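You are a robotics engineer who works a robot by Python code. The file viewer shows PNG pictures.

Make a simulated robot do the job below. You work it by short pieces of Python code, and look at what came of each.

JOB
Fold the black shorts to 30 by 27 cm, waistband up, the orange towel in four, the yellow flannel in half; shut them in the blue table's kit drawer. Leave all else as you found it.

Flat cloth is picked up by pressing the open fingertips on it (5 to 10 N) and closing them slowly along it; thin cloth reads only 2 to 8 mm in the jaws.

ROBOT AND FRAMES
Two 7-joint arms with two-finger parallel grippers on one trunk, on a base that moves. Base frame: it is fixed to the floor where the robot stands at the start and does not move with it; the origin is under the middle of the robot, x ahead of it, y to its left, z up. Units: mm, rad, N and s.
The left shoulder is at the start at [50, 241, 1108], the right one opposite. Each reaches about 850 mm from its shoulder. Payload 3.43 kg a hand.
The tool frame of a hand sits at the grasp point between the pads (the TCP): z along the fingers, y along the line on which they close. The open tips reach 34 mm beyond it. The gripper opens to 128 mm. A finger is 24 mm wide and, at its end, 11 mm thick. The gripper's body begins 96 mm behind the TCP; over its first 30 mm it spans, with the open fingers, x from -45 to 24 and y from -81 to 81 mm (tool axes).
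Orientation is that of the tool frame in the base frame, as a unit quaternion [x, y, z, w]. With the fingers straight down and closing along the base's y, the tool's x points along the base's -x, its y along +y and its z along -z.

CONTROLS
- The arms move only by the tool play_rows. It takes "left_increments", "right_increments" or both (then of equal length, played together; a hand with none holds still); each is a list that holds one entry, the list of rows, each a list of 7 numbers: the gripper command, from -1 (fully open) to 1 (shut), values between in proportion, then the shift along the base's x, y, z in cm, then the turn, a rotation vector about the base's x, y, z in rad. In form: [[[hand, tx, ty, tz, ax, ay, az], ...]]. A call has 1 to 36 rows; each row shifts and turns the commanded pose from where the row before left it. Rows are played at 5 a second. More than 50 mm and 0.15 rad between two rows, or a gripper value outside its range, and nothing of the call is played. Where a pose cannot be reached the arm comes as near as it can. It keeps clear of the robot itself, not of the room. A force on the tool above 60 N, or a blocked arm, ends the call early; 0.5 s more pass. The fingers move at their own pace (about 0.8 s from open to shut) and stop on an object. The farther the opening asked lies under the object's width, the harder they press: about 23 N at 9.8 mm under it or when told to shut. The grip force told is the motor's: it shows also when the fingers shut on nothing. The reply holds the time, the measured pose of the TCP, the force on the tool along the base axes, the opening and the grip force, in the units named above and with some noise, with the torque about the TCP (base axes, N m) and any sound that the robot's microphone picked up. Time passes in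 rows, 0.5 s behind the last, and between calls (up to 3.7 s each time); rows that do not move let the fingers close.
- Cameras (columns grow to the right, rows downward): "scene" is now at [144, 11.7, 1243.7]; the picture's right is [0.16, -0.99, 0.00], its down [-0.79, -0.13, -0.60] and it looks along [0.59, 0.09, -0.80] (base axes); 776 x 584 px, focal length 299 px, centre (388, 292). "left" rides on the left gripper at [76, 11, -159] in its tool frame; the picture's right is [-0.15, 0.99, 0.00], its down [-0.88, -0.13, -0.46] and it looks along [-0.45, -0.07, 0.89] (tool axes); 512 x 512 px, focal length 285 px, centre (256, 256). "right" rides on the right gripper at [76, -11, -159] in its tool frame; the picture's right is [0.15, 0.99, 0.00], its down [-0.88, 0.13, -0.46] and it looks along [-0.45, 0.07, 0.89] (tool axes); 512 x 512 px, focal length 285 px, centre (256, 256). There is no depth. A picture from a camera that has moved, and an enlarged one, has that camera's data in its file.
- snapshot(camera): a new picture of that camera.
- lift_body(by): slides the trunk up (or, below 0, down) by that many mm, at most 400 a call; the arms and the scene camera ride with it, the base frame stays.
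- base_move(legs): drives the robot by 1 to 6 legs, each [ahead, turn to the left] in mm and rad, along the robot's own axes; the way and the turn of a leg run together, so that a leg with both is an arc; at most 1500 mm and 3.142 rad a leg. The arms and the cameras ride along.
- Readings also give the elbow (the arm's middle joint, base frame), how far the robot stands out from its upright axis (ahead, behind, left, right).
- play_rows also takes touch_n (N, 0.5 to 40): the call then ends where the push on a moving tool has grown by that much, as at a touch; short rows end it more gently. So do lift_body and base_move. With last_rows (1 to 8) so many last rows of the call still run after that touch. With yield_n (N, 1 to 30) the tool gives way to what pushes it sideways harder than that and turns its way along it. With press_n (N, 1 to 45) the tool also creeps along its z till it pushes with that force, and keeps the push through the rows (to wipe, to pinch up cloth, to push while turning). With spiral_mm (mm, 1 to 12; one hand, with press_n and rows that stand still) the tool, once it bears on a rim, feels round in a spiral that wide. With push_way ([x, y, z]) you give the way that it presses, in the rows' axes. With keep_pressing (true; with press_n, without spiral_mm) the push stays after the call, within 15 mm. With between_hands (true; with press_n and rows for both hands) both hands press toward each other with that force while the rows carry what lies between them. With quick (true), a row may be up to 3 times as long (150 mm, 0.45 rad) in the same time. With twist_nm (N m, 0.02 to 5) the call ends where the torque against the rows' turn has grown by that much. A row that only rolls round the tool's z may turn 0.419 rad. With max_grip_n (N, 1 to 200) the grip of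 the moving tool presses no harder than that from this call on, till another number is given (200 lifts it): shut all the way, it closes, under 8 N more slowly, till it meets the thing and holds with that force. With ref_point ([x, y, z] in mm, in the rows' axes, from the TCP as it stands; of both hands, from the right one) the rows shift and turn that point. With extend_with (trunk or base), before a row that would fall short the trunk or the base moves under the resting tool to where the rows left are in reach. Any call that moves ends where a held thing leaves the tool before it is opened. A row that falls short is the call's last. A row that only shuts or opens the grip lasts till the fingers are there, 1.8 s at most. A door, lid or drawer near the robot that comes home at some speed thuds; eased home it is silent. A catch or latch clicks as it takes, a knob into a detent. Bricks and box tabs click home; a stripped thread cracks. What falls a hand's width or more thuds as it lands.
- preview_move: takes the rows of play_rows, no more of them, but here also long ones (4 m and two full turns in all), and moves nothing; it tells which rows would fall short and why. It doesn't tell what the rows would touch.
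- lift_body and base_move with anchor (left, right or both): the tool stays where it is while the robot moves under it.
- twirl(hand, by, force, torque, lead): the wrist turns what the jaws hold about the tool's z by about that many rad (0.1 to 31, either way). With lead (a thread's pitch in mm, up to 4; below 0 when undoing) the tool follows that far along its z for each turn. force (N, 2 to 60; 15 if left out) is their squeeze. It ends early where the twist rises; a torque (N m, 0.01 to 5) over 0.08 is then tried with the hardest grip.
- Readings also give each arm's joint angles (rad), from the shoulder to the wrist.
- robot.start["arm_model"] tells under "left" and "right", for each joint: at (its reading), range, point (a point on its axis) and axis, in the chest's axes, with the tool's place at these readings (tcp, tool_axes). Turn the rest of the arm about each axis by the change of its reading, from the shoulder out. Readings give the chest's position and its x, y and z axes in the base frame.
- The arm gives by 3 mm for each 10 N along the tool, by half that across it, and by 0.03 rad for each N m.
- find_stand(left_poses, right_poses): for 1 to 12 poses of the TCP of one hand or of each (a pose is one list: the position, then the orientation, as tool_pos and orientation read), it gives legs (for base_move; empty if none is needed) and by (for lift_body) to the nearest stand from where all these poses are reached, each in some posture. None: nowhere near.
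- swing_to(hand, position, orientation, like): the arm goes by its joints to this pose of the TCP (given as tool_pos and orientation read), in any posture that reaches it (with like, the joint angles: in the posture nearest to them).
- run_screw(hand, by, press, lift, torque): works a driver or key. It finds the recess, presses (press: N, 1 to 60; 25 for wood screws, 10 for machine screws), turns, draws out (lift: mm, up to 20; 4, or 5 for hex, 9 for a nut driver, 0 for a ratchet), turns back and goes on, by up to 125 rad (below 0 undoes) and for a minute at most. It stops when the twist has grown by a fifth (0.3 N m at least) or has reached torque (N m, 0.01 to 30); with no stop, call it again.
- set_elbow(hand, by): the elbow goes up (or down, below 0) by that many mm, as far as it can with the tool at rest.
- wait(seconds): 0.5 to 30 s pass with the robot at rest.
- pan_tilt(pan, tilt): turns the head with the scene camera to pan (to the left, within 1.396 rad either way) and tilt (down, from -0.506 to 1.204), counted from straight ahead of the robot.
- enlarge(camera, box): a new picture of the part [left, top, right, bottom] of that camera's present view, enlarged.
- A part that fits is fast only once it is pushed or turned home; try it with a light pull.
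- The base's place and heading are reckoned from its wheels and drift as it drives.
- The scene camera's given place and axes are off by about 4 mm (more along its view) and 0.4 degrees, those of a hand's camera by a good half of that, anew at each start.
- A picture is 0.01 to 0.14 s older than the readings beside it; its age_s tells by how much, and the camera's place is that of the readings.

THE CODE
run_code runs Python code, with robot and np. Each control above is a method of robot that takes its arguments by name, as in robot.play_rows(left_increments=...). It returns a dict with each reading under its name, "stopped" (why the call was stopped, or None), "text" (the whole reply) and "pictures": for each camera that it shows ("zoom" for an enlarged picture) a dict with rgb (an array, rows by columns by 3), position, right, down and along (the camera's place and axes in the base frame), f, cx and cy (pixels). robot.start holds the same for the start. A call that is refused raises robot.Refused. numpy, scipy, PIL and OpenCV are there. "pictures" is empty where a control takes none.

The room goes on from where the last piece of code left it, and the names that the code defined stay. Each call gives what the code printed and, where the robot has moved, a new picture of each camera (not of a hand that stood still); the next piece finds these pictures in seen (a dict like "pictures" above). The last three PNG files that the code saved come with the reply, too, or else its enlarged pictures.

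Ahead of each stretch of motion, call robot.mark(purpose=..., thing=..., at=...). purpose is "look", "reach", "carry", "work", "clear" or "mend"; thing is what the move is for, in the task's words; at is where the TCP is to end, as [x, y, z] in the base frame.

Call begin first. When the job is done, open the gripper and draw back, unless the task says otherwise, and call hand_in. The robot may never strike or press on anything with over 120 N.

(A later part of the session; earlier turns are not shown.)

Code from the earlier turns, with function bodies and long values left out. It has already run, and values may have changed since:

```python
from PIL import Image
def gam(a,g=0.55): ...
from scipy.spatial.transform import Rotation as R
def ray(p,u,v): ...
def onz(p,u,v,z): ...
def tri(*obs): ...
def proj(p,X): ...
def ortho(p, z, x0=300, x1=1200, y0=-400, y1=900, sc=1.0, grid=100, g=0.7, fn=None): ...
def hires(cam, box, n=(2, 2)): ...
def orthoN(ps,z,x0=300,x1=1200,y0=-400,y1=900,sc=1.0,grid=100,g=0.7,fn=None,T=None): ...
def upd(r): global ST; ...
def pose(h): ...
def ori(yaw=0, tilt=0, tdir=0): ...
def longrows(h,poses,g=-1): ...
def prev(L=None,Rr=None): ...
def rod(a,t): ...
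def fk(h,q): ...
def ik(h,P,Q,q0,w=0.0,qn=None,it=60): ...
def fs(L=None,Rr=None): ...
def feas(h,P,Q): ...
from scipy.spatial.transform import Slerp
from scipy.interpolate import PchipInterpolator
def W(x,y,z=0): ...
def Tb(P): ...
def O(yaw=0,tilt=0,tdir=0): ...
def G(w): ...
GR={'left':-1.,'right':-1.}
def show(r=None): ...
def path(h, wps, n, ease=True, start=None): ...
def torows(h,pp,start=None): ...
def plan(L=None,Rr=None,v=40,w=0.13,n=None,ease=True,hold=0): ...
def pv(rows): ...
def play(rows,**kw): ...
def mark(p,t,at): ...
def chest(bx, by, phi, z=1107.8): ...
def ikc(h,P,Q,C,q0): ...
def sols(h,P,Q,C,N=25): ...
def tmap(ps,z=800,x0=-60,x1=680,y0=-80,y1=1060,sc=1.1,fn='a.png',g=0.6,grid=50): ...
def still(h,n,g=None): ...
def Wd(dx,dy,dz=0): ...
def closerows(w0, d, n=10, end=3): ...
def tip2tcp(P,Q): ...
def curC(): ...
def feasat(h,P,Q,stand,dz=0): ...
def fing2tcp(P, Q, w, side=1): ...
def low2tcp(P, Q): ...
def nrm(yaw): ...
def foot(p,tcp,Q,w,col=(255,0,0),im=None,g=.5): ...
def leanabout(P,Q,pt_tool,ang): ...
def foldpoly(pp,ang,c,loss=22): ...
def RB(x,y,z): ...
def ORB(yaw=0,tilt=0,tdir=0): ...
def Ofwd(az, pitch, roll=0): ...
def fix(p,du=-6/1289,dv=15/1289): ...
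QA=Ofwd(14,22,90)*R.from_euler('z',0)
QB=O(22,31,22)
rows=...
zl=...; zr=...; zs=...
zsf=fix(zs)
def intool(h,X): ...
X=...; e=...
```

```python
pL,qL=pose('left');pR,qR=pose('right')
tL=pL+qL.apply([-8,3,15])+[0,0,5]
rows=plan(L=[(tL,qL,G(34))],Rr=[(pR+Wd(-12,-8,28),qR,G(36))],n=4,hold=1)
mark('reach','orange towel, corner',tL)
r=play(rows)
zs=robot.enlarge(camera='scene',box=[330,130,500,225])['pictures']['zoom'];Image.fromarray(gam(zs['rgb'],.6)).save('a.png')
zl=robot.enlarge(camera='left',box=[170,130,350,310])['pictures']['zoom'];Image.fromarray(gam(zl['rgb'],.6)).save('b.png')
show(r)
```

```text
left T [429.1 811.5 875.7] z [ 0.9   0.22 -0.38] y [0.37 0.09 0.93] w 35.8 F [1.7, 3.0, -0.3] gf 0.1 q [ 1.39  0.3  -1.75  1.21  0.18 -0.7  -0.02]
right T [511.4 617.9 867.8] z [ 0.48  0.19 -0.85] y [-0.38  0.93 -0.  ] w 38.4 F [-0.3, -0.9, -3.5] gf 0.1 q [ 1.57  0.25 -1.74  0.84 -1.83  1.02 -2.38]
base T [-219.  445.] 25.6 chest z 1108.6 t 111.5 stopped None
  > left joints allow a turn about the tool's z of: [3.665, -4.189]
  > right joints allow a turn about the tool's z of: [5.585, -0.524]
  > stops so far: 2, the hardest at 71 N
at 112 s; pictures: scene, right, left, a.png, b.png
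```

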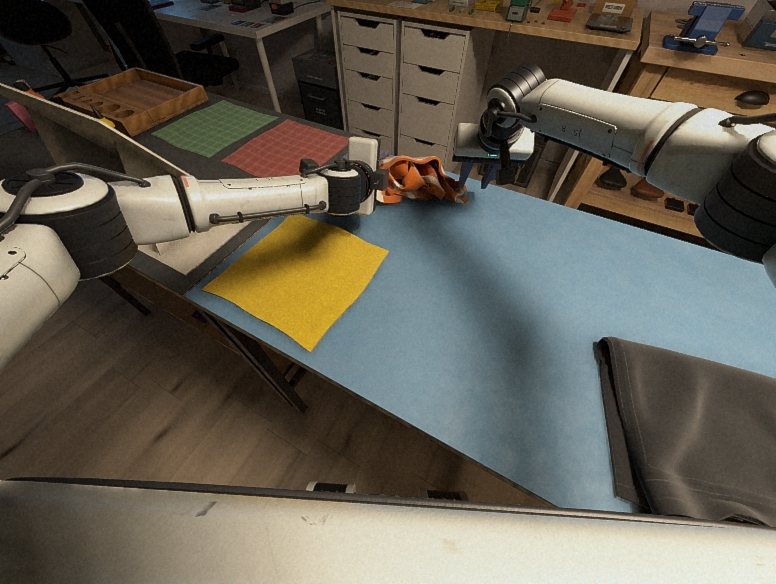

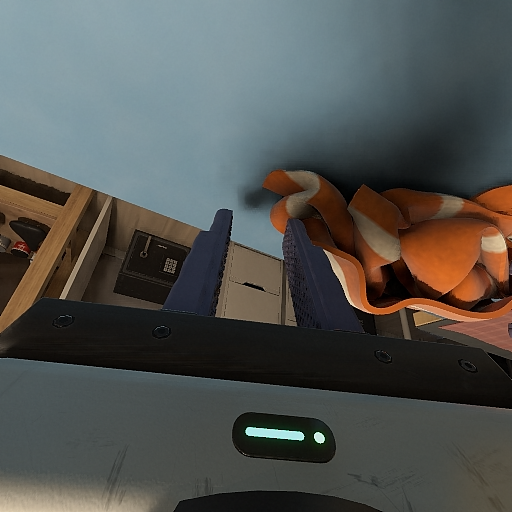

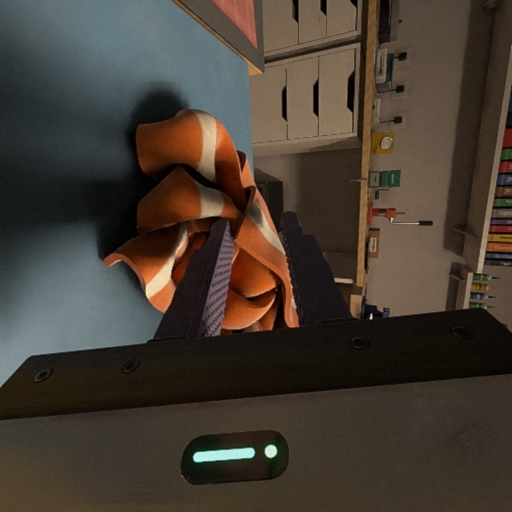

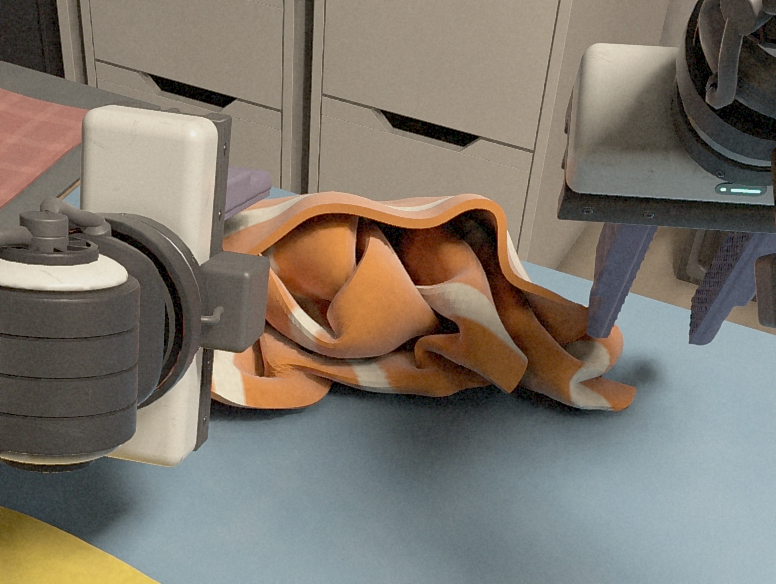

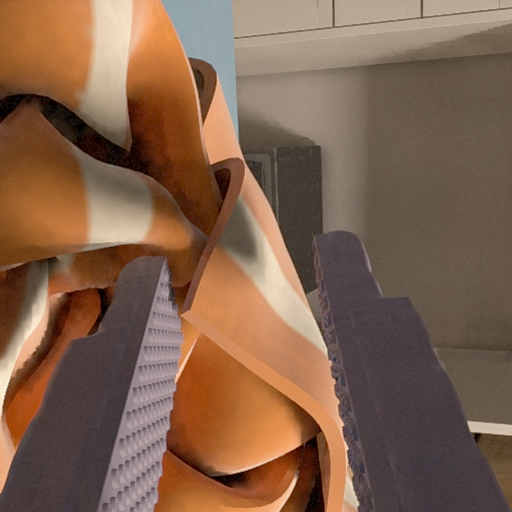

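```python
def toolray(h,p,u,v,zs_=(10,18,26,34,45)):
    P,q=pose(h);o,d=ray(p,u,v);o=q.inv().apply(o-P);d=q.inv().apply(d)
    return [(o+d*(z-o[2])/d[2]).round(1).tolist() for z in zs_]
print('corner',toolray('left',zl,187,312))
print('pad far tip corner',toolray('left',zl,181,322,(34,)),'near',toolray('left',zl,166,257,(34,)))
print('stripe0 on side edge',toolray('left',zl,221,228,(34,45,55)))
zsf=fix(zs)
for nm,h,o in[('B','right',((zsf,637,387),(seen['right'],260,186))),('Bb','right',((zsf,626,409),(seen['right'],277,170))),('C','right',((zsf,511,393),(seen['right'],363,184)))]:
    X,e=tri(*o);print(nm,Tb(X).round(),e,intool(h,X))
```

```text
corner [[4.7, -11.9, 10.0], [1.3, -13.0, 18.0], [-2.1, -14.2, 26.0], [-5.5, -15.3, 34.0], [-10.2, -16.9, 45.0]]
pad far tip corner [[-8.1, -17.4, 34.0]] near [[10.2, -17.9, 34.0]]
stripe0 on side edge [[15.6, -2.9, 34.0], [12.2, -3.7, 45.0], [9.0, -4.5, 55.0]]
B [517. 619. 807.] [np.float64(0.3), np.float64(0.3)] [26.9 -0.7 54.8]
Bb [494. 619. 811.] [np.float64(1.6), np.float64(1.6)] [43.7  7.5 40.3]
C [467. 670. 818.] [np.float64(0.6), np.float64(0.6)] [43.9 65.6 31. ]
at 112 s; pictures: none, as the robot has not moved
```

```python
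pL,qL=pose('left')
rows=plan(L=[(pL+qL.apply([0,0,7])+[0,0,5],qL,G(22))],n=2)
rows['left']+=still('left',4,1)
r=play(rows);show(r)
pL,qL=pose('left')
mark('work','orange towel, lift corner',pL+Wd(-25,0,55))
r=play(plan(L=[(pL+Wd(-25,0,55),qL,1)],n=4));show(r)
zs=robot.enlarge(camera='scene',box=[330,115,500,225])['pictures']['zoom'];Image.fromarray(gam(zs['rgb'],.6)).save('a.png')
zl=robot.enlarge(camera='left',box=[150,110,370,330])['pictures']['zoom'];Image.fromarray(gam(zl['rgb'],.6)).save('b.png')
zr=robot.enlarge(camera='right',box=[200,110,512,422])['pictures']['zoom'];Image.fromarray(gam(zr['rgb'],.6)).save('c.png')
```

```text
left T [435.5 812.9 878.3] z [ 0.9   0.22 -0.38] y [0.37 0.09 0.93] w 2.6 F [1.5, 3.9, -0.8] gf 23.2 q [ 1.39  0.28 -1.75  1.17  0.2  -0.68 -0.04]
right T [511.4 618.  867.5] z [ 0.48  0.19 -0.85] y [-0.38  0.93 -0.  ] w 38.4 F [-0.5, -1.0, -3.4] gf 0.0 q [ 1.57  0.25 -1.74  0.83 -1.83  1.02 -2.38]
base T [-219.  445.] 25.6 chest z 1108.6 t 113.7 stopped None
  > left joints allow a turn about the tool's z of: [3.665, -4.014]
  > stops so far: 2, the hardest at 71 N
left T [409.7 812.5 933.3] z [ 0.9   0.22 -0.38] y [0.37 0.09 0.93] w 2.6 F [-0.4, 0.3, -0.1] gf 23.0 q [ 1.52  0.39 -1.76  1.4   0.32 -0.79 -0.08]
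right T [511.5 618.  867.5] z [ 0.48  0.19 -0.85] y [-0.38  0.93 -0.  ] w 38.4 F [-0.1, -0.1, -3.0] gf 0.1 q [ 1.57  0.25 -1.74  0.84 -1.83  1.03 -2.38]
base T [-219.  445.] 25.6 chest z 1107.1 t 115.0 stopped None
  > left joints allow a turn about the tool's z of: [3.665, -4.363]
  > stops so far: 2, the hardest at 71 N
at 115 s; pictures: scene, left, a.png, b.png, c.png
```

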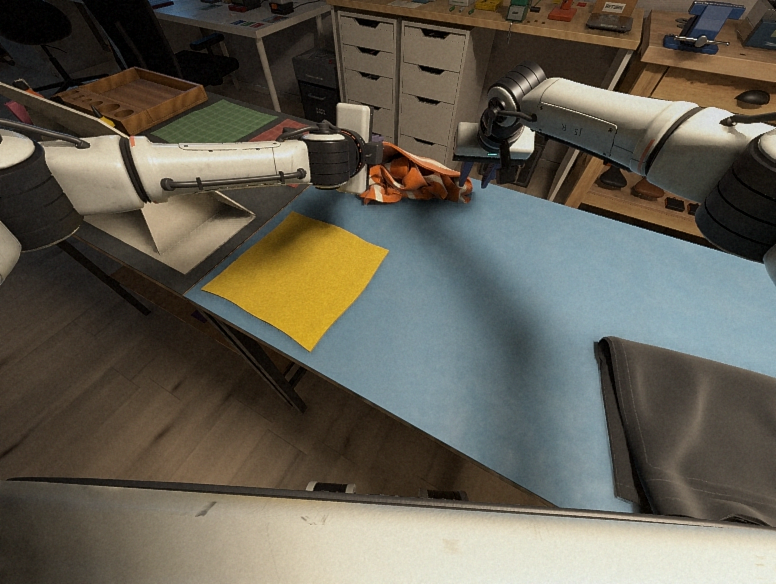

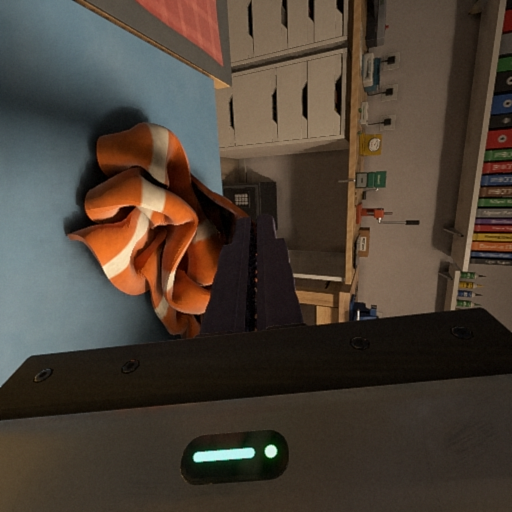

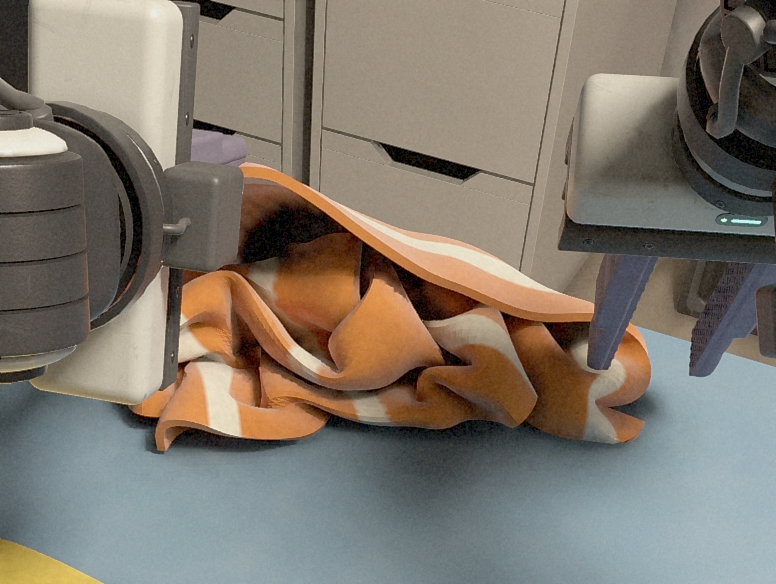

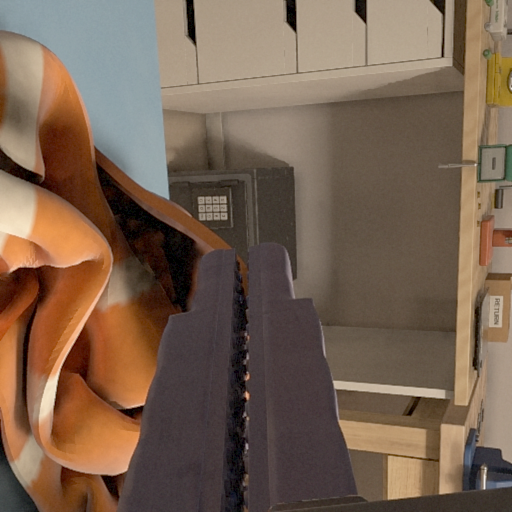

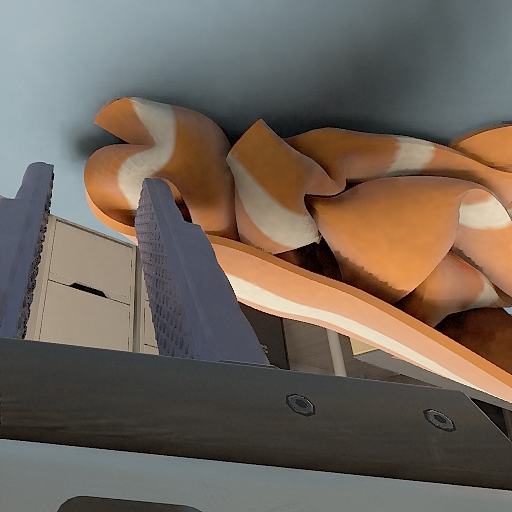

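```python
QA2=Ofwd(0,38,90);QBp=O(-115,62,65)
rows=plan(L=[(W(390,770,1080),Ofwd(8,30,90),1),(W(355,650,1262),QA2,1)],
          Rr=[(W(440,510,925),O(-20,30,35),G(50)),(W(350,430,945),O(-80,45,55),G(60)),(W(315,420,945),QBp,G(60))],v=40,w=.14)
if 'every row' in pv(rows):
    mark('work','orange towel, lift to open it',W(355,650,1262))
    r=play(rows);r=upd(robot.wait(seconds=0.8));show(r)
```

```text
preview 25 rows: every row is in reach
left T [ 355.1  649.8 1261.8] z [ 0.79  0.   -0.61] y [0.61 0.   0.79] w 2.4 F [-1.5, 2.1, 0.6] gf 23.3 q [ 2.17  0.1  -1.47  1.09  1.5  -1.23 -0.92]
right T [314.7 419.9 945. ] z [ 0.37  0.8  -0.47] y [ 0.91 -0.42 -0.  ] w 59.3 F [2.4, 0.1, -7.1] gf 0.1 q [ 1.33  1.58 -1.52  2.22 -1.6   0.33 -0.1 ]
base T [-219.  445.] 25.6 chest z 1107.4 t 121.3 stopped None
  > stops so far: 2, the hardest at 71 N
at 121 s; pictures: scene, right, left
```

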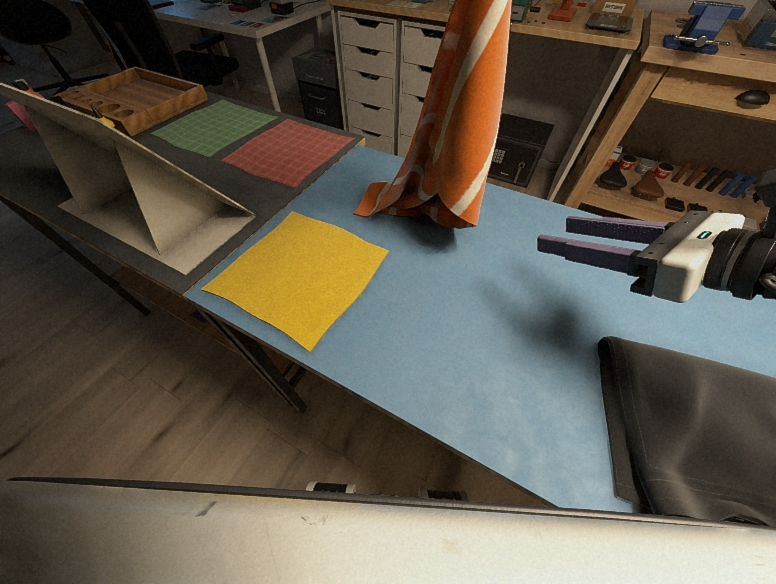

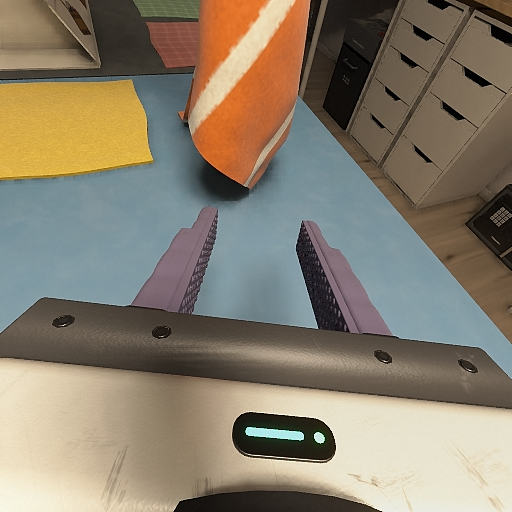

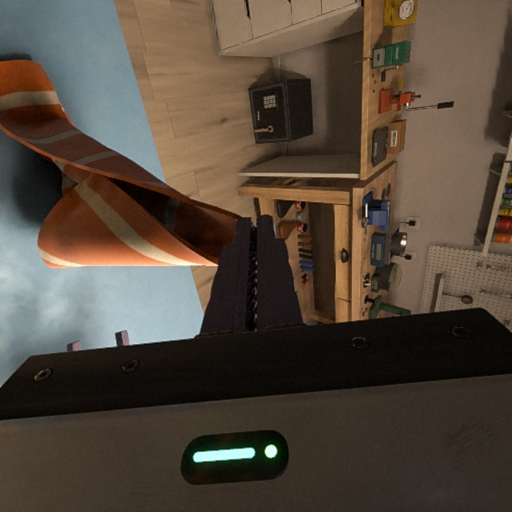

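```python
S10=dict(seen)
zs=robot.enlarge(camera='scene',box=[300,0,600,250])['pictures']['zoom'];Image.fromarray(gam(zs['rgb'],.6)).resize((1164,876),Image.LANCZOS).save('a.png')
zl=robot.enlarge(camera='left',box=[0,40,260,300])['pictures']['zoom'];Image.fromarray(gam(zl['rgb'],.5)).resize((900,900),Image.LANCZOS).save('b.png')
zr=robot.enlarge(camera='right',box=[140,0,350,210])['pictures']['zoom'];Image.fromarray(gam(zr['rgb'],.7)).save('c.png')
```

```text
at 124 s; pictures: a.png, b.png, c.png
```

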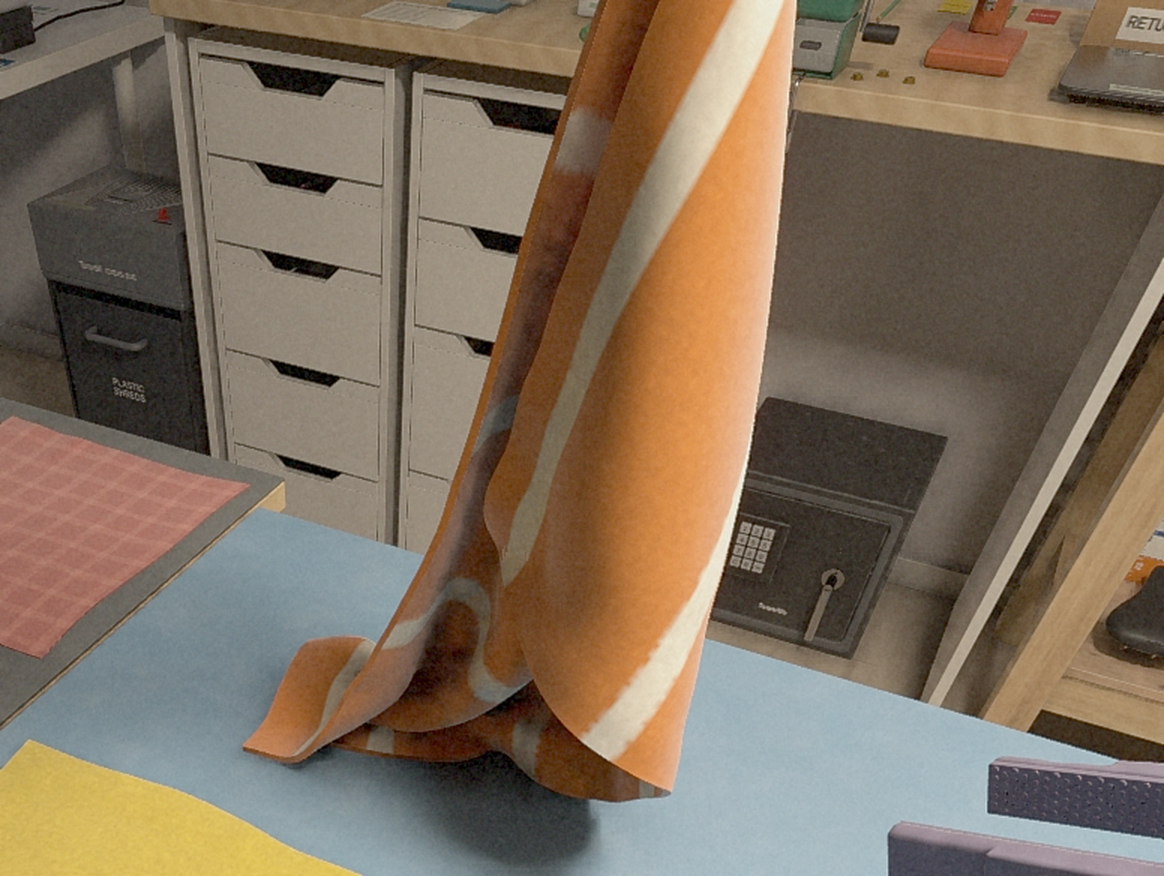

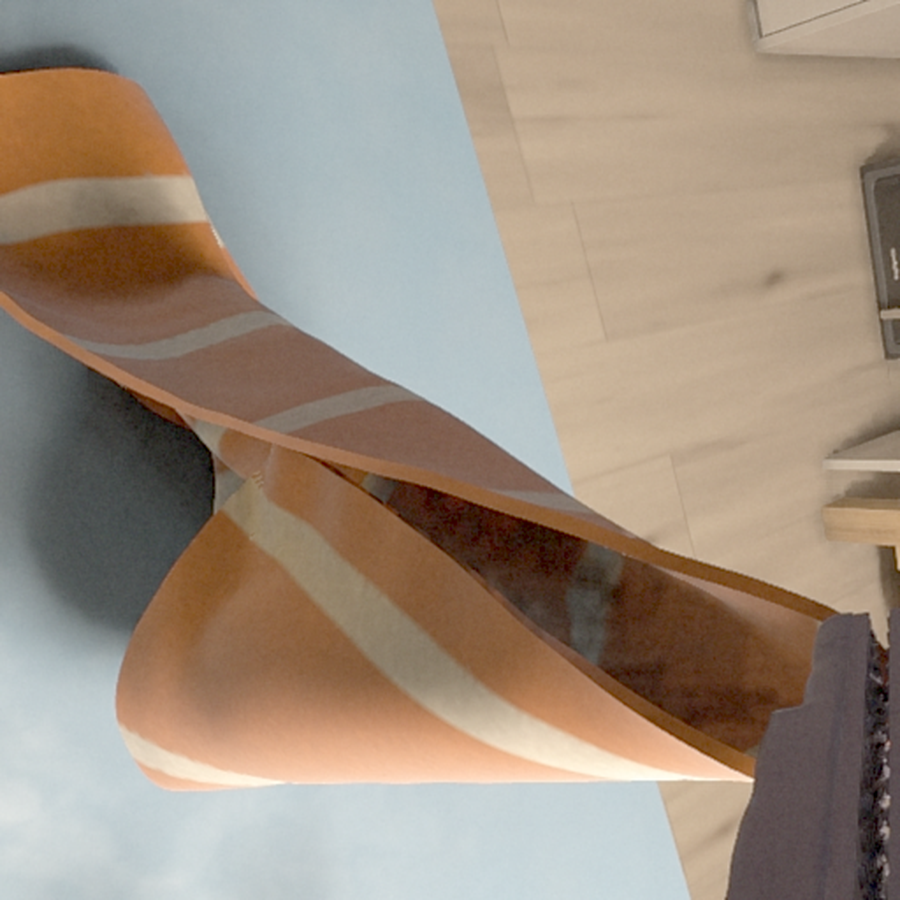

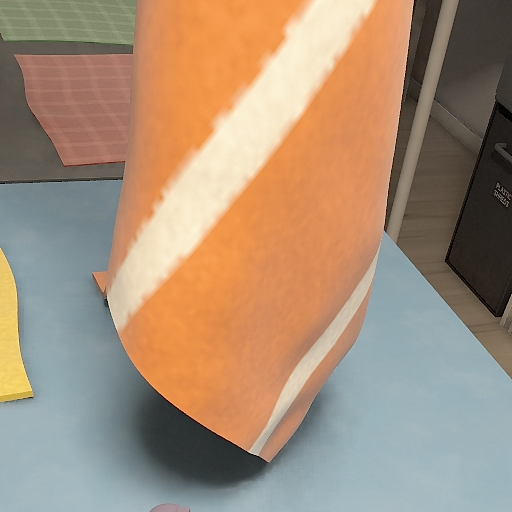

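```python
zsf=fix(zs)
X,e=tri((zsf,163.3,498.7),(zr,93,273));print('D',Tb(X).round(),e)
k=512/900
pts=[('s2',(572,138),(622,552)),('s3',(488,420),(470,490)),('s4',(383,640),(268,437))]
for nm,a,b in [('s2',(568,135),(622,552)),('s3',(488,425),(372,470)),('s3b',(488,425),(268,437)),('s4',(383,640),(268,437)),('s4b',(383,640),(95,350))]:
    X,e=tri((zsf,a[0]/1.5,a[1]/1.5),(zl,b[0]*k,b[1]*k));print(nm,Tb(X).round(),e)
X,e=tri((zsf,668/1.5,793/1.5),(zr,270,462));print('cone bottom',Tb(X).round(),e)
p,q=pose('left');print('A',Tb(p+q.apply([0,0,18])).round())
```

```text
D [343. 830. 804.] [np.float64(0.3), np.float64(0.3)]
s2 [ 395.  671. 1126.] [np.float64(13.4), np.float64(13.4)]
s3 [ 387.  693. 1016.] [np.float64(9.1), np.float64(9.1)]
s3b [ 367.  698. 1018.] [np.float64(4.4), np.float64(4.4)]
s4 [384. 719. 905.] [np.float64(32.0), np.float64(32.0)]
s4b [361. 738. 901.] [np.float64(3.3), np.float64(3.3)]
cone bottom [379. 571. 847.] [np.float64(0.0), np.float64(0.0)]
A [ 369.  650. 1251.]
at 124 s; pictures: none, as the robot has not moved
```

```python
Q1=O(-62,35,-10);Q2=O(-5,22,-25)
rows=plan(L=[(tip2tcp(W(378,600,1075),Q1),Q1,1)],Rr=[(W(290,290,985),O(-95,30,70),G(50)),(W(330,230,985),O(-73,0,0),G(36))],v=36)
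if 'every row' in pv(rows):
    mark('work','orange towel, lay long edge out',tip2tcp(W(385,322,825),Q2))
    r=play(rows)
    r=upd(robot.base_move(legs=[[0,np.radians(-17.5)]]));show(r)
    rows=plan(L=[(tip2tcp(W(392,368,930),O(-35,26,-25)),O(-35,26,-25),1),(tip2tcp(W(385,322,828),Q2),Q2,1)],v=36,hold=1)
    if 'every row' in pv(rows):
        r=play(rows);show(r)
```

```text
preview 13 rows: every row is in reach
left T [ 379.9  419.  1102.3] z [ 0.51 -0.27 -0.82] y [0.86 0.24 0.45] w 2.4 F [-0.5, 2.6, 0.6] gf 23.3 q [ 1.95  0.01 -1.52  1.07  1.6  -1.25 -0.4 ]
right T [238.2  72.8 984.8] z [-0. -0. -1.] y [ 1.   -0.02 -0.  ] w 36.2 F [-0.2, 0.1, 0.9] gf 0.0 q [ 1.64  1.32 -1.29  1.76 -1.49  1.91 -0.96]
base T [-225.  447.] 8.0 chest z 1107.9 t 129.3 stopped None
  > stops so far: 2, the hardest at 71 N
preview 15 rows: left hand would fall short: row 12, 13, 14 (row 12: the arm would meet the robot's body; short by 19.0 mm and 0.087 rad; no clear posture reaches the last pose from here; it does with the base 100.0 mm ahead and 0.0 to the left; it does with the tool turned by [0.017, -0.262, 0.035] rad about the base axes; with extend_with the robot looks for a place from which the rows are in reach)
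at 129 s; pictures: scene, right, left
```

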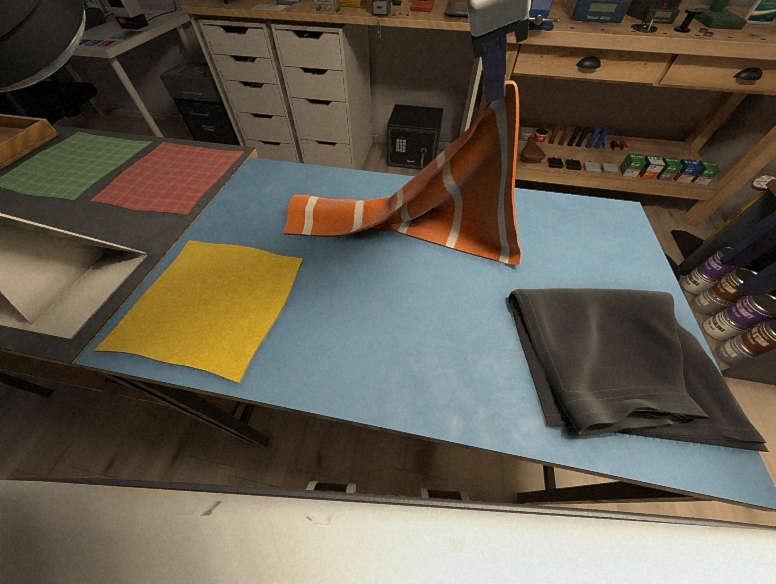

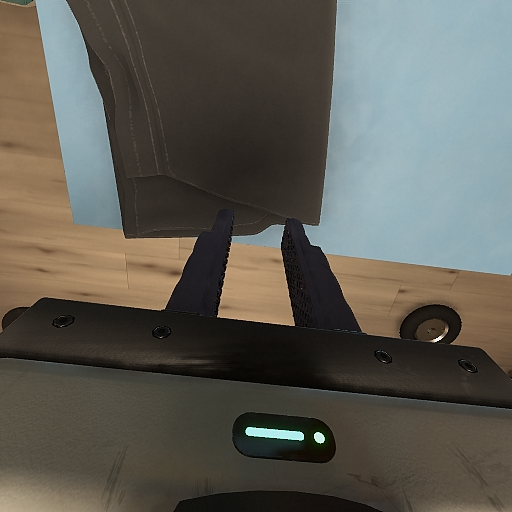

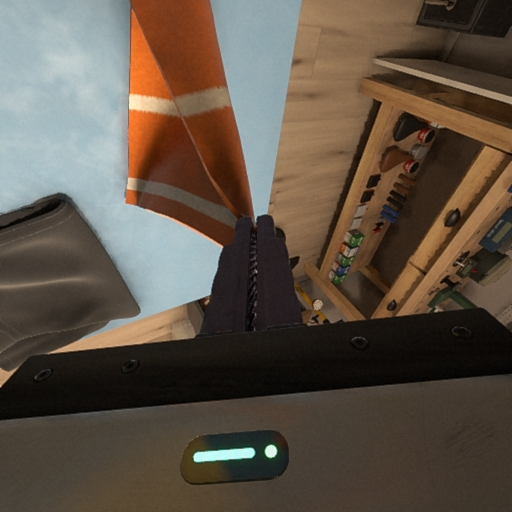

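```python
s_=fix(seen['scene']);X,e=tri((s_,520,265),(seen['left'],126,202));print('B',Tb(X).round(),e)
X,e=tri((s_,451,247),(seen['left'],129,102));print('stripe2 bottom',Tb(X).round(),e)
pL,qL=pose('left')
QBg=O(-98,72,82)
rows=plan(L=[(pL+[0,0,50],qL,1)],Rr=[(W(290,150,950),O(-95,40,85),G(50)),(tip2tcp(W(335,255,885),QBg),QBg,G(56))],v=36,w=.12,hold=2)
if 'every row' in pv(rows):
    mark('reach','orange towel, second corner',tip2tcp(W(335,255,885),QBg))
    r=play(rows);show(r)
    zs=robot.enlarge(camera='scene',box=[400,130,640,310])['pictures']['zoom'];Image.fromarray(gam(zs['rgb'],.6)).save('a.png')
    zr=robot.enlarge(camera='right',box=[130,50,390,310])['pictures']['zoom'];Image.fromarray(gam(zr['rgb'],.6)).save('b.png')
```

```text
B [340. 287. 808.] [np.float64(1.2), np.float64(1.2)]
stripe2 bottom [371. 420. 801.] [np.float64(1.6), np.float64(1.6)]
preview 16 rows: every row is in reach
left T [ 379.6  418.9 1152.8] z [ 0.51 -0.27 -0.82] y [0.86 0.24 0.45] w 2.4 F [-0.8, 2.4, 0.0] gf 22.7 q [ 2.02 -0.05 -1.46  0.92  1.64 -1.34 -0.49]
right T [331.1 222.7 895.7] z [ 0.13  0.94 -0.31] y [ 0.99 -0.13  0.  ] w 55.2 F [1.4, -0.5, -4.3] gf 0.0 q [ 1.02  1.19 -1.26  1.3  -0.38  1.14 -1.71]
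base T [-225.  447.] 7.9 chest z 1108.0 t 133.9 stopped None
  > left joints allow a turn about the tool's z of: [2.443, -3.491]
  > right joints allow a turn about the tool's z of: [5.061, -1.396]
  > stops so far: 2, the hardest at 71 N
at 134 s; pictures: scene, right, left, a.png, b.png
```

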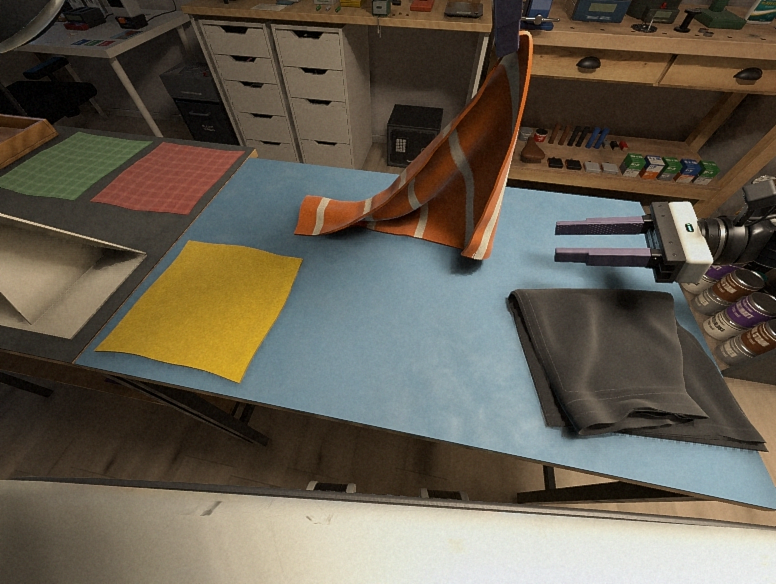

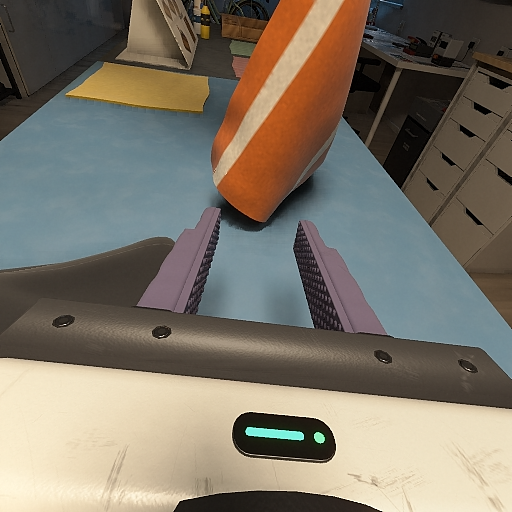

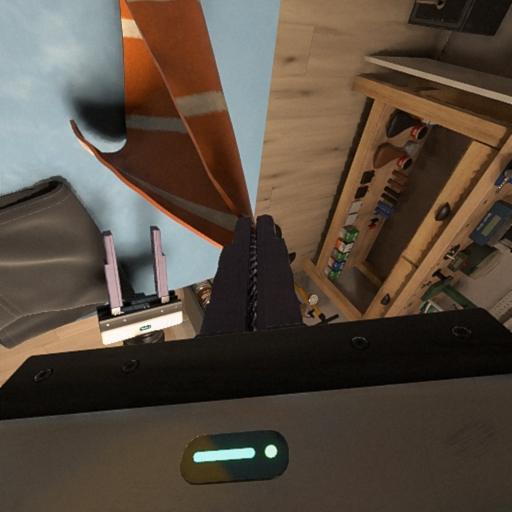

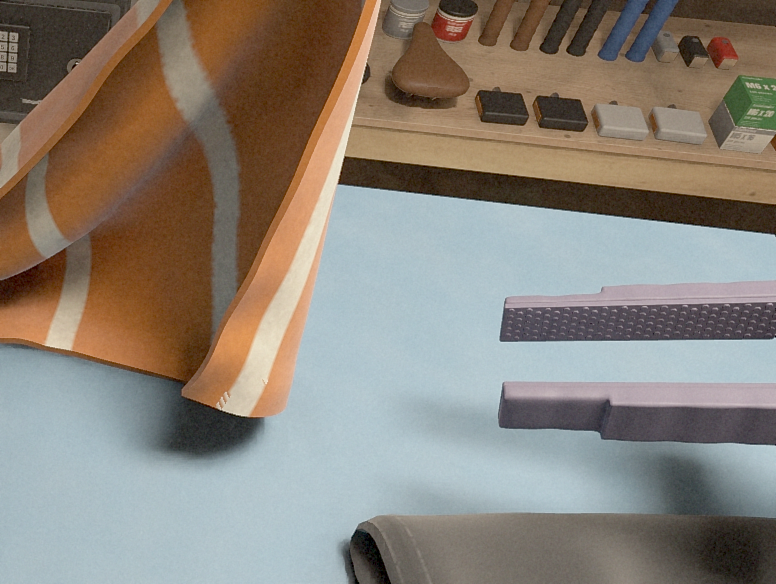

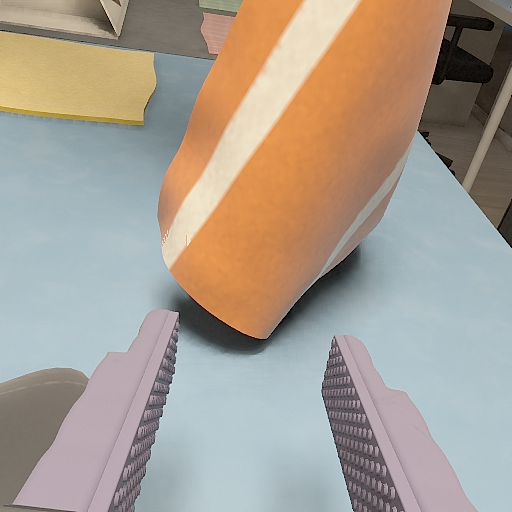

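```python
zl=robot.enlarge(camera='left',box=[50,90,170,210])['pictures']['zoom'];Image.fromarray(gam(zl['rgb'],.55)).save('a.png')
zs2=robot.enlarge(camera='scene',box=[440,205,520,275])['pictures']['zoom'];Image.fromarray(gam(zs2['rgb'],.6)).save('b.png')
zsf=fix(zs);l_=seen['left']
for nm,o in[('B',((zsf,182,393),(l_,72,121))),('stripe',((zsf,237,413),(zr,168,265))),('low',((zsf,283,413),(zr,262,338)))]:
    X,e=tri(*o);print(nm,Tb(X).round(),e)
```

```text
B [302. 412. 862.] [np.float64(4.1), np.float64(4.1)]
stripe [308. 382. 843.] [np.float64(1.5), np.float64(1.5)]
low [357. 349. 812.] [np.float64(8.1), np.float64(8.1)]
at 134 s; pictures: a.png, b.png
```

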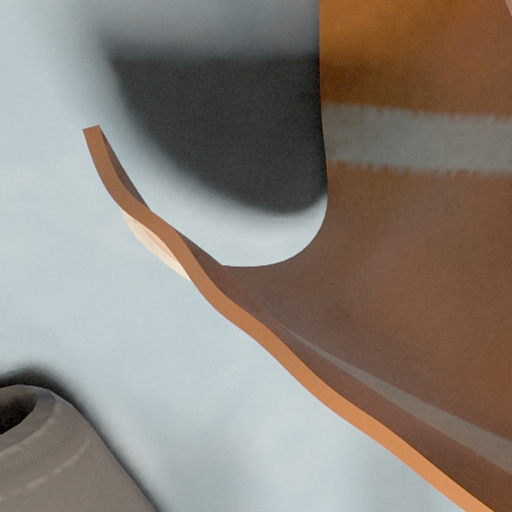

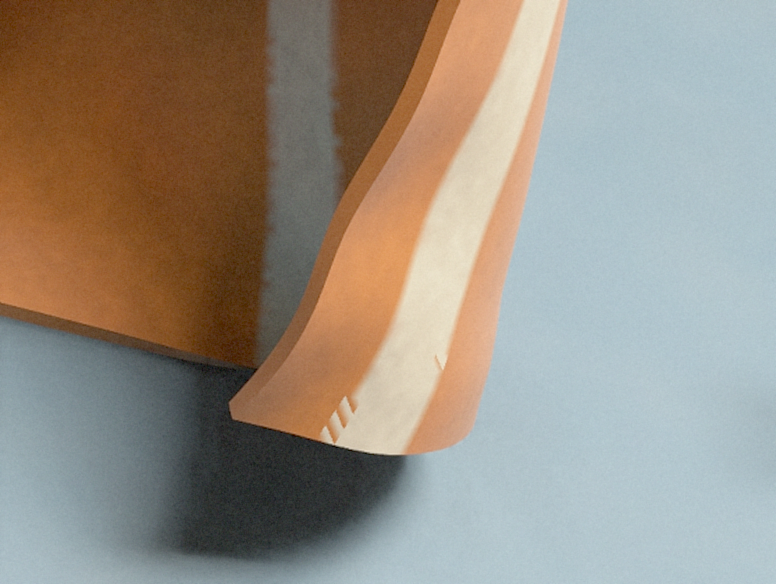

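```python
def Oh(az,pitch): return O(az-180,90-pitch,az)   # closing level, camera on top
Qg=Oh(-50,36)
rows=plan(Rr=[(tip2tcp(W(262,300,912),Oh(35,32)),Oh(35,32),G(58)),(tip2tcp(W(240,395,915),Oh(-15,38)),Oh(-15,38),G(60)),(tip2tcp(W(273,424,896),Qg),Qg,G(60))],v=40,w=.14,hold=1)
if 'every row' in pv(rows):
    mark('reach','orange towel, second corner',tip2tcp(W(307,383,859),Qg))
    r=play(rows);show(r)
    zs=robot.enlarge(camera='scene',box=[400,170,560,290])['pictures']['zoom'];Image.fromarray(gam(zs['rgb'],.6)).save('a.png')
    zr=robot.enlarge(camera='right',box=[150,80,370,300])['pictures']['zoom'];Image.fromarray(gam(zr['rgb'],.6)).save('b.png')
    zl=robot.enlarge(camera='left',box=[10,40,170,200])['pictures']['zoom'];Image.fromarray(gam(zl['rgb'],.55)).save('c.png')
```

```text
Traceback (most recent call last):
  File "code71", line 3, in <module>
    rows=plan(Rr=[(tip2tcp(W(262,300,912),Oh(35,32)),Oh(35,32),G(58)),(tip2tcp(W(240,395,915),Oh(-15,38)),Oh(-15,38),G(60)),(tip2tcp(W(273,424,896),Qg),Qg,G(60))],v=40,w=.14,hold=1)
  File "code13", line 41, in plan
    rows={h:torows(h,path(h,x,k,ease)) for h,x in hs.items()}
                     ~~~~^^^^^^^^^^^^
  File "code13", line 31, in path
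    Pi=PchipInterpolator(u,np.array(Ps))(t);Qi=Slerp(u,R.concatenate(Qs))(t);gi=np.interp(t,u,gs)
                                               ~~~~~~~~~~~~~~~~~~~~~~~~~~^^^
ValueError: Interpolation times must be within the range [0.0, 0.9999999999999999], both inclusive.
at 134 s; pictures: none, as the robot has not moved
```

```python
def path(h,wps,n,ease=True,start=None):
    p,q=start or pose(h)
    Ps=[p]+[np.array(w[0],float) for w in wps];Qs=[q]+[w[1] for w in wps]
    gs=[GR[h]]
    for w in wps: gs.append(gs[-1] if len(w)<3 or w[2] is None else w[2])
    if all(len(w)>3 for w in wps): u=np.r_[0,[w[3] for w in wps]]
    else:
        d=[max(np.linalg.norm(Ps[i+1]-Ps[i]),330*(Qs[i+1]*Qs[i].inv()).magnitude(),1) for i in range(len(wps))];u=np.r_[0,np.cumsum(d)]/sum(d)
    u[-1]=1.0
    t=np.arange(1,n+1)/n
    if ease: t=0.5*t+0.5*(1-np.cos(np.pi*t))/2
    t=np.clip(t,0,1)
    Pi=PchipInterpolator(u,np.array(Ps))(t);Qi=Slerp(u,R.concatenate(Qs))(t);gi=np.interp(t,u,gs)
    return [(Pi[i],Qi[i],float(gi[i])) for i in range(n)]
rows=plan(Rr=[(tip2tcp(W(262,300,912),Oh(35,32)),Oh(35,32),G(58)),(tip2tcp(W(240,395,915),Oh(-15,38)),Oh(-15,38),G(60)),(tip2tcp(W(273,424,896),Qg),Qg,G(60))],v=40,w=.148,hold=1)
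if 'every row' in pv(rows):
    mark('reach','orange towel, second corner',tip2tcp(W(307,383,859),Qg))
    r=play(rows);show(r)
    zs=robot.enlarge(camera='scene',box=[400,170,560,290])['pictures']['zoom'];Image.fromarray(gam(zs['rgb'],.6)).save('a.png')
    zr=robot.enlarge(camera='right',box=[150,80,370,300])['pictures']['zoom'];Image.fromarray(gam(zr['rgb'],.6)).save('b.png')
    zl=robot.enlarge(camera='left',box=[10,40,170,200])['pictures']['zoom'];Image.fromarray(gam(zl['rgb'],.55)).save('c.png')
```

```text
preview 22 rows: right hand would fall short: row 9, 10, 11, 12, 13, 14, 15, 16, 17, 18 (row 9: joint 4 at its end (1 is at the shoulder); short by 13.0 mm and 0.105 rad; another posture of the arm reaches the last pose; with extend_with the robot looks for a place from which the rows are in reach)
at 134 s; pictures: scene
```

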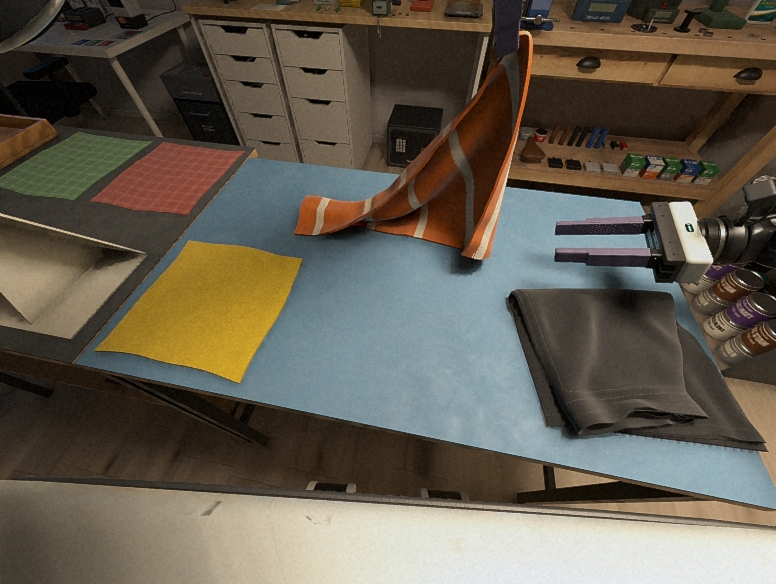

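```python
ok=False
for (a,b) in[((270,315,900,Oh(40,52)),(255,405,905,Oh(-10,58))),((275,320,895,Oh(40,62)),(262,410,895,Oh(-10,66))),((275,320,895,Oh(45,70)),(262,420,895,Oh(-10,72)))]:
    rows=plan(Rr=[(tip2tcp(W(*a[:3]),a[3]),a[3],G(50)),(tip2tcp(W(*b[:3]),b[3]),b[3],G(52)),(tip2tcp(W(273,424,896),Qg),Qg,G(60))],v=40,w=.148,hold=1)
    if 'every row' in pv(rows): ok=True;break
print(ok,a[:3],b[:3])
if ok:
    pp=path('right',[(tip2tcp(W(*a[:3]),a[3]),a[3],G(50)),(tip2tcp(W(*b[:3]),b[3]),b[3],G(52)),(tip2tcp(W(273,424,896),Qg),Qg,G(60))],12)
    for P,Q,g in pp: print(Tb(P+Q.apply([0,38,34])).round(),Tb(P+Q.apply([0,81,-96])).round(),Tb(P+Q.apply([100,0,-159])).round(),Tb(P+Q.apply([0,0,-236])).round())
```

```text
preview 24 rows: every row is in reach
True (270, 315, 900) (255, 405, 905)
[360. 253. 888.] [376. 126. 937.] [ 295.  125. 1055.] [268.  19. 992.]
[344. 259. 891.] [346. 136. 952.] [ 273.  157. 1073.] [ 229.   50. 1023.]
[325. 267. 894.] [312. 153. 970.] [ 253.  200. 1092.] [ 189.   97. 1058.]
[306. 277. 898.] [280. 179. 990.] [ 241.  251. 1107.] [ 156.  159. 1092.]
[289. 292. 901.] [ 250.  211. 1004.] [ 237.  300. 1115.] [ 134.  228. 1115.]
[273. 318. 903.] [ 216.  252. 1008.] [ 232.  342. 1119.] [ 113.  300. 1123.]
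[258. 349. 905.] [ 189.  300. 1012.] [ 233.  383. 1121.] [ 107.  376. 1130.]
[248. 369. 905.] [ 170.  342. 1015.] [ 236.  412. 1122.] [ 112.  437. 1132.]
[245. 381. 906.] [ 153.  378. 1008.] [ 221.  441. 1117.] [ 106.  492. 1113.]
[243. 391. 904.] [144. 411. 996.] [ 213.  466. 1109.] [ 109.  537. 1091.]
[243. 397. 900.] [142. 436. 983.] [ 210.  486. 1099.] [ 120.  570. 1071.]
[244. 400. 896.] [143. 453. 972.] [ 210.  499. 1090.] [ 133.  591. 1055.]
at 134 s; pictures: scene
```

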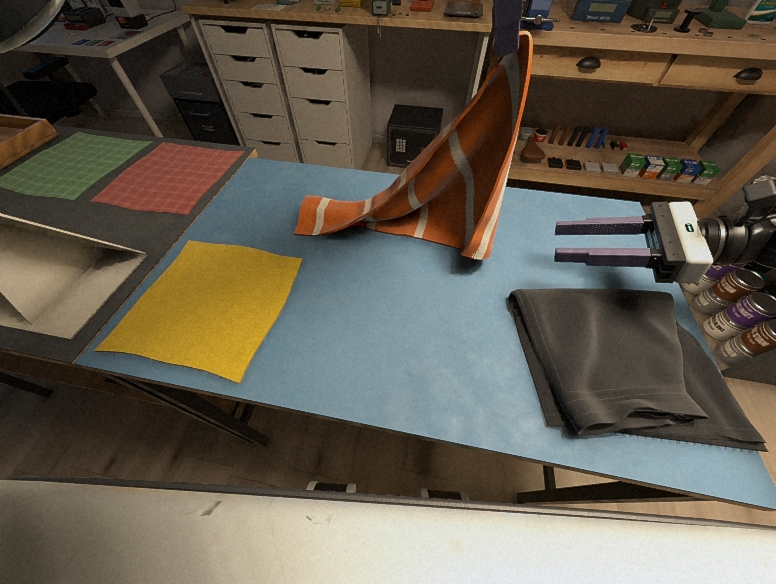

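```python
mark('reach','orange towel, second corner',tip2tcp(W(307,383,859),Qg))
r=play(rows);show(r)
zs=robot.enlarge(camera='scene',box=[400,170,560,290])['pictures']['zoom'];Image.fromarray(gam(zs['rgb'],.6)).save('a.png')
zr=robot.enlarge(camera='right',box=[150,80,370,300])['pictures']['zoom'];Image.fromarray(gam(zr['rgb'],.6)).save('b.png')
zl=robot.enlarge(camera='left',box=[10,40,170,200])['pictures']['zoom'];Image.fromarray(gam(zl['rgb'],.55)).save('c.png')
```

```text
left T [ 379.7  419.  1152.6] z [ 0.51 -0.27 -0.82] y [0.86 0.24 0.45] w 2.4 F [-1.1, 2.0, -0.5] gf 22.4 q [ 2.02 -0.05 -1.47  0.92  1.66 -1.34 -0.49]
right T [254.4 445.6 916.8] z [ 0.51 -0.63 -0.59] y [-0.77 -0.63 -0.  ] w 59.3 F [-0.4, -4.0, -1.8] gf 0.0 q [ 1.86 -0.18 -2.04  1.51 -1.71  1.9   2.59]
base T [-225.  447.] 7.9 chest z 1107.8 t 139.4 stopped None
  > right joints allow a turn about the tool's z of: [0.349, -5.585]
  > stops so far: 2, the hardest at 71 N
at 140 s; pictures: scene, right, a.png, b.png, c.png
```

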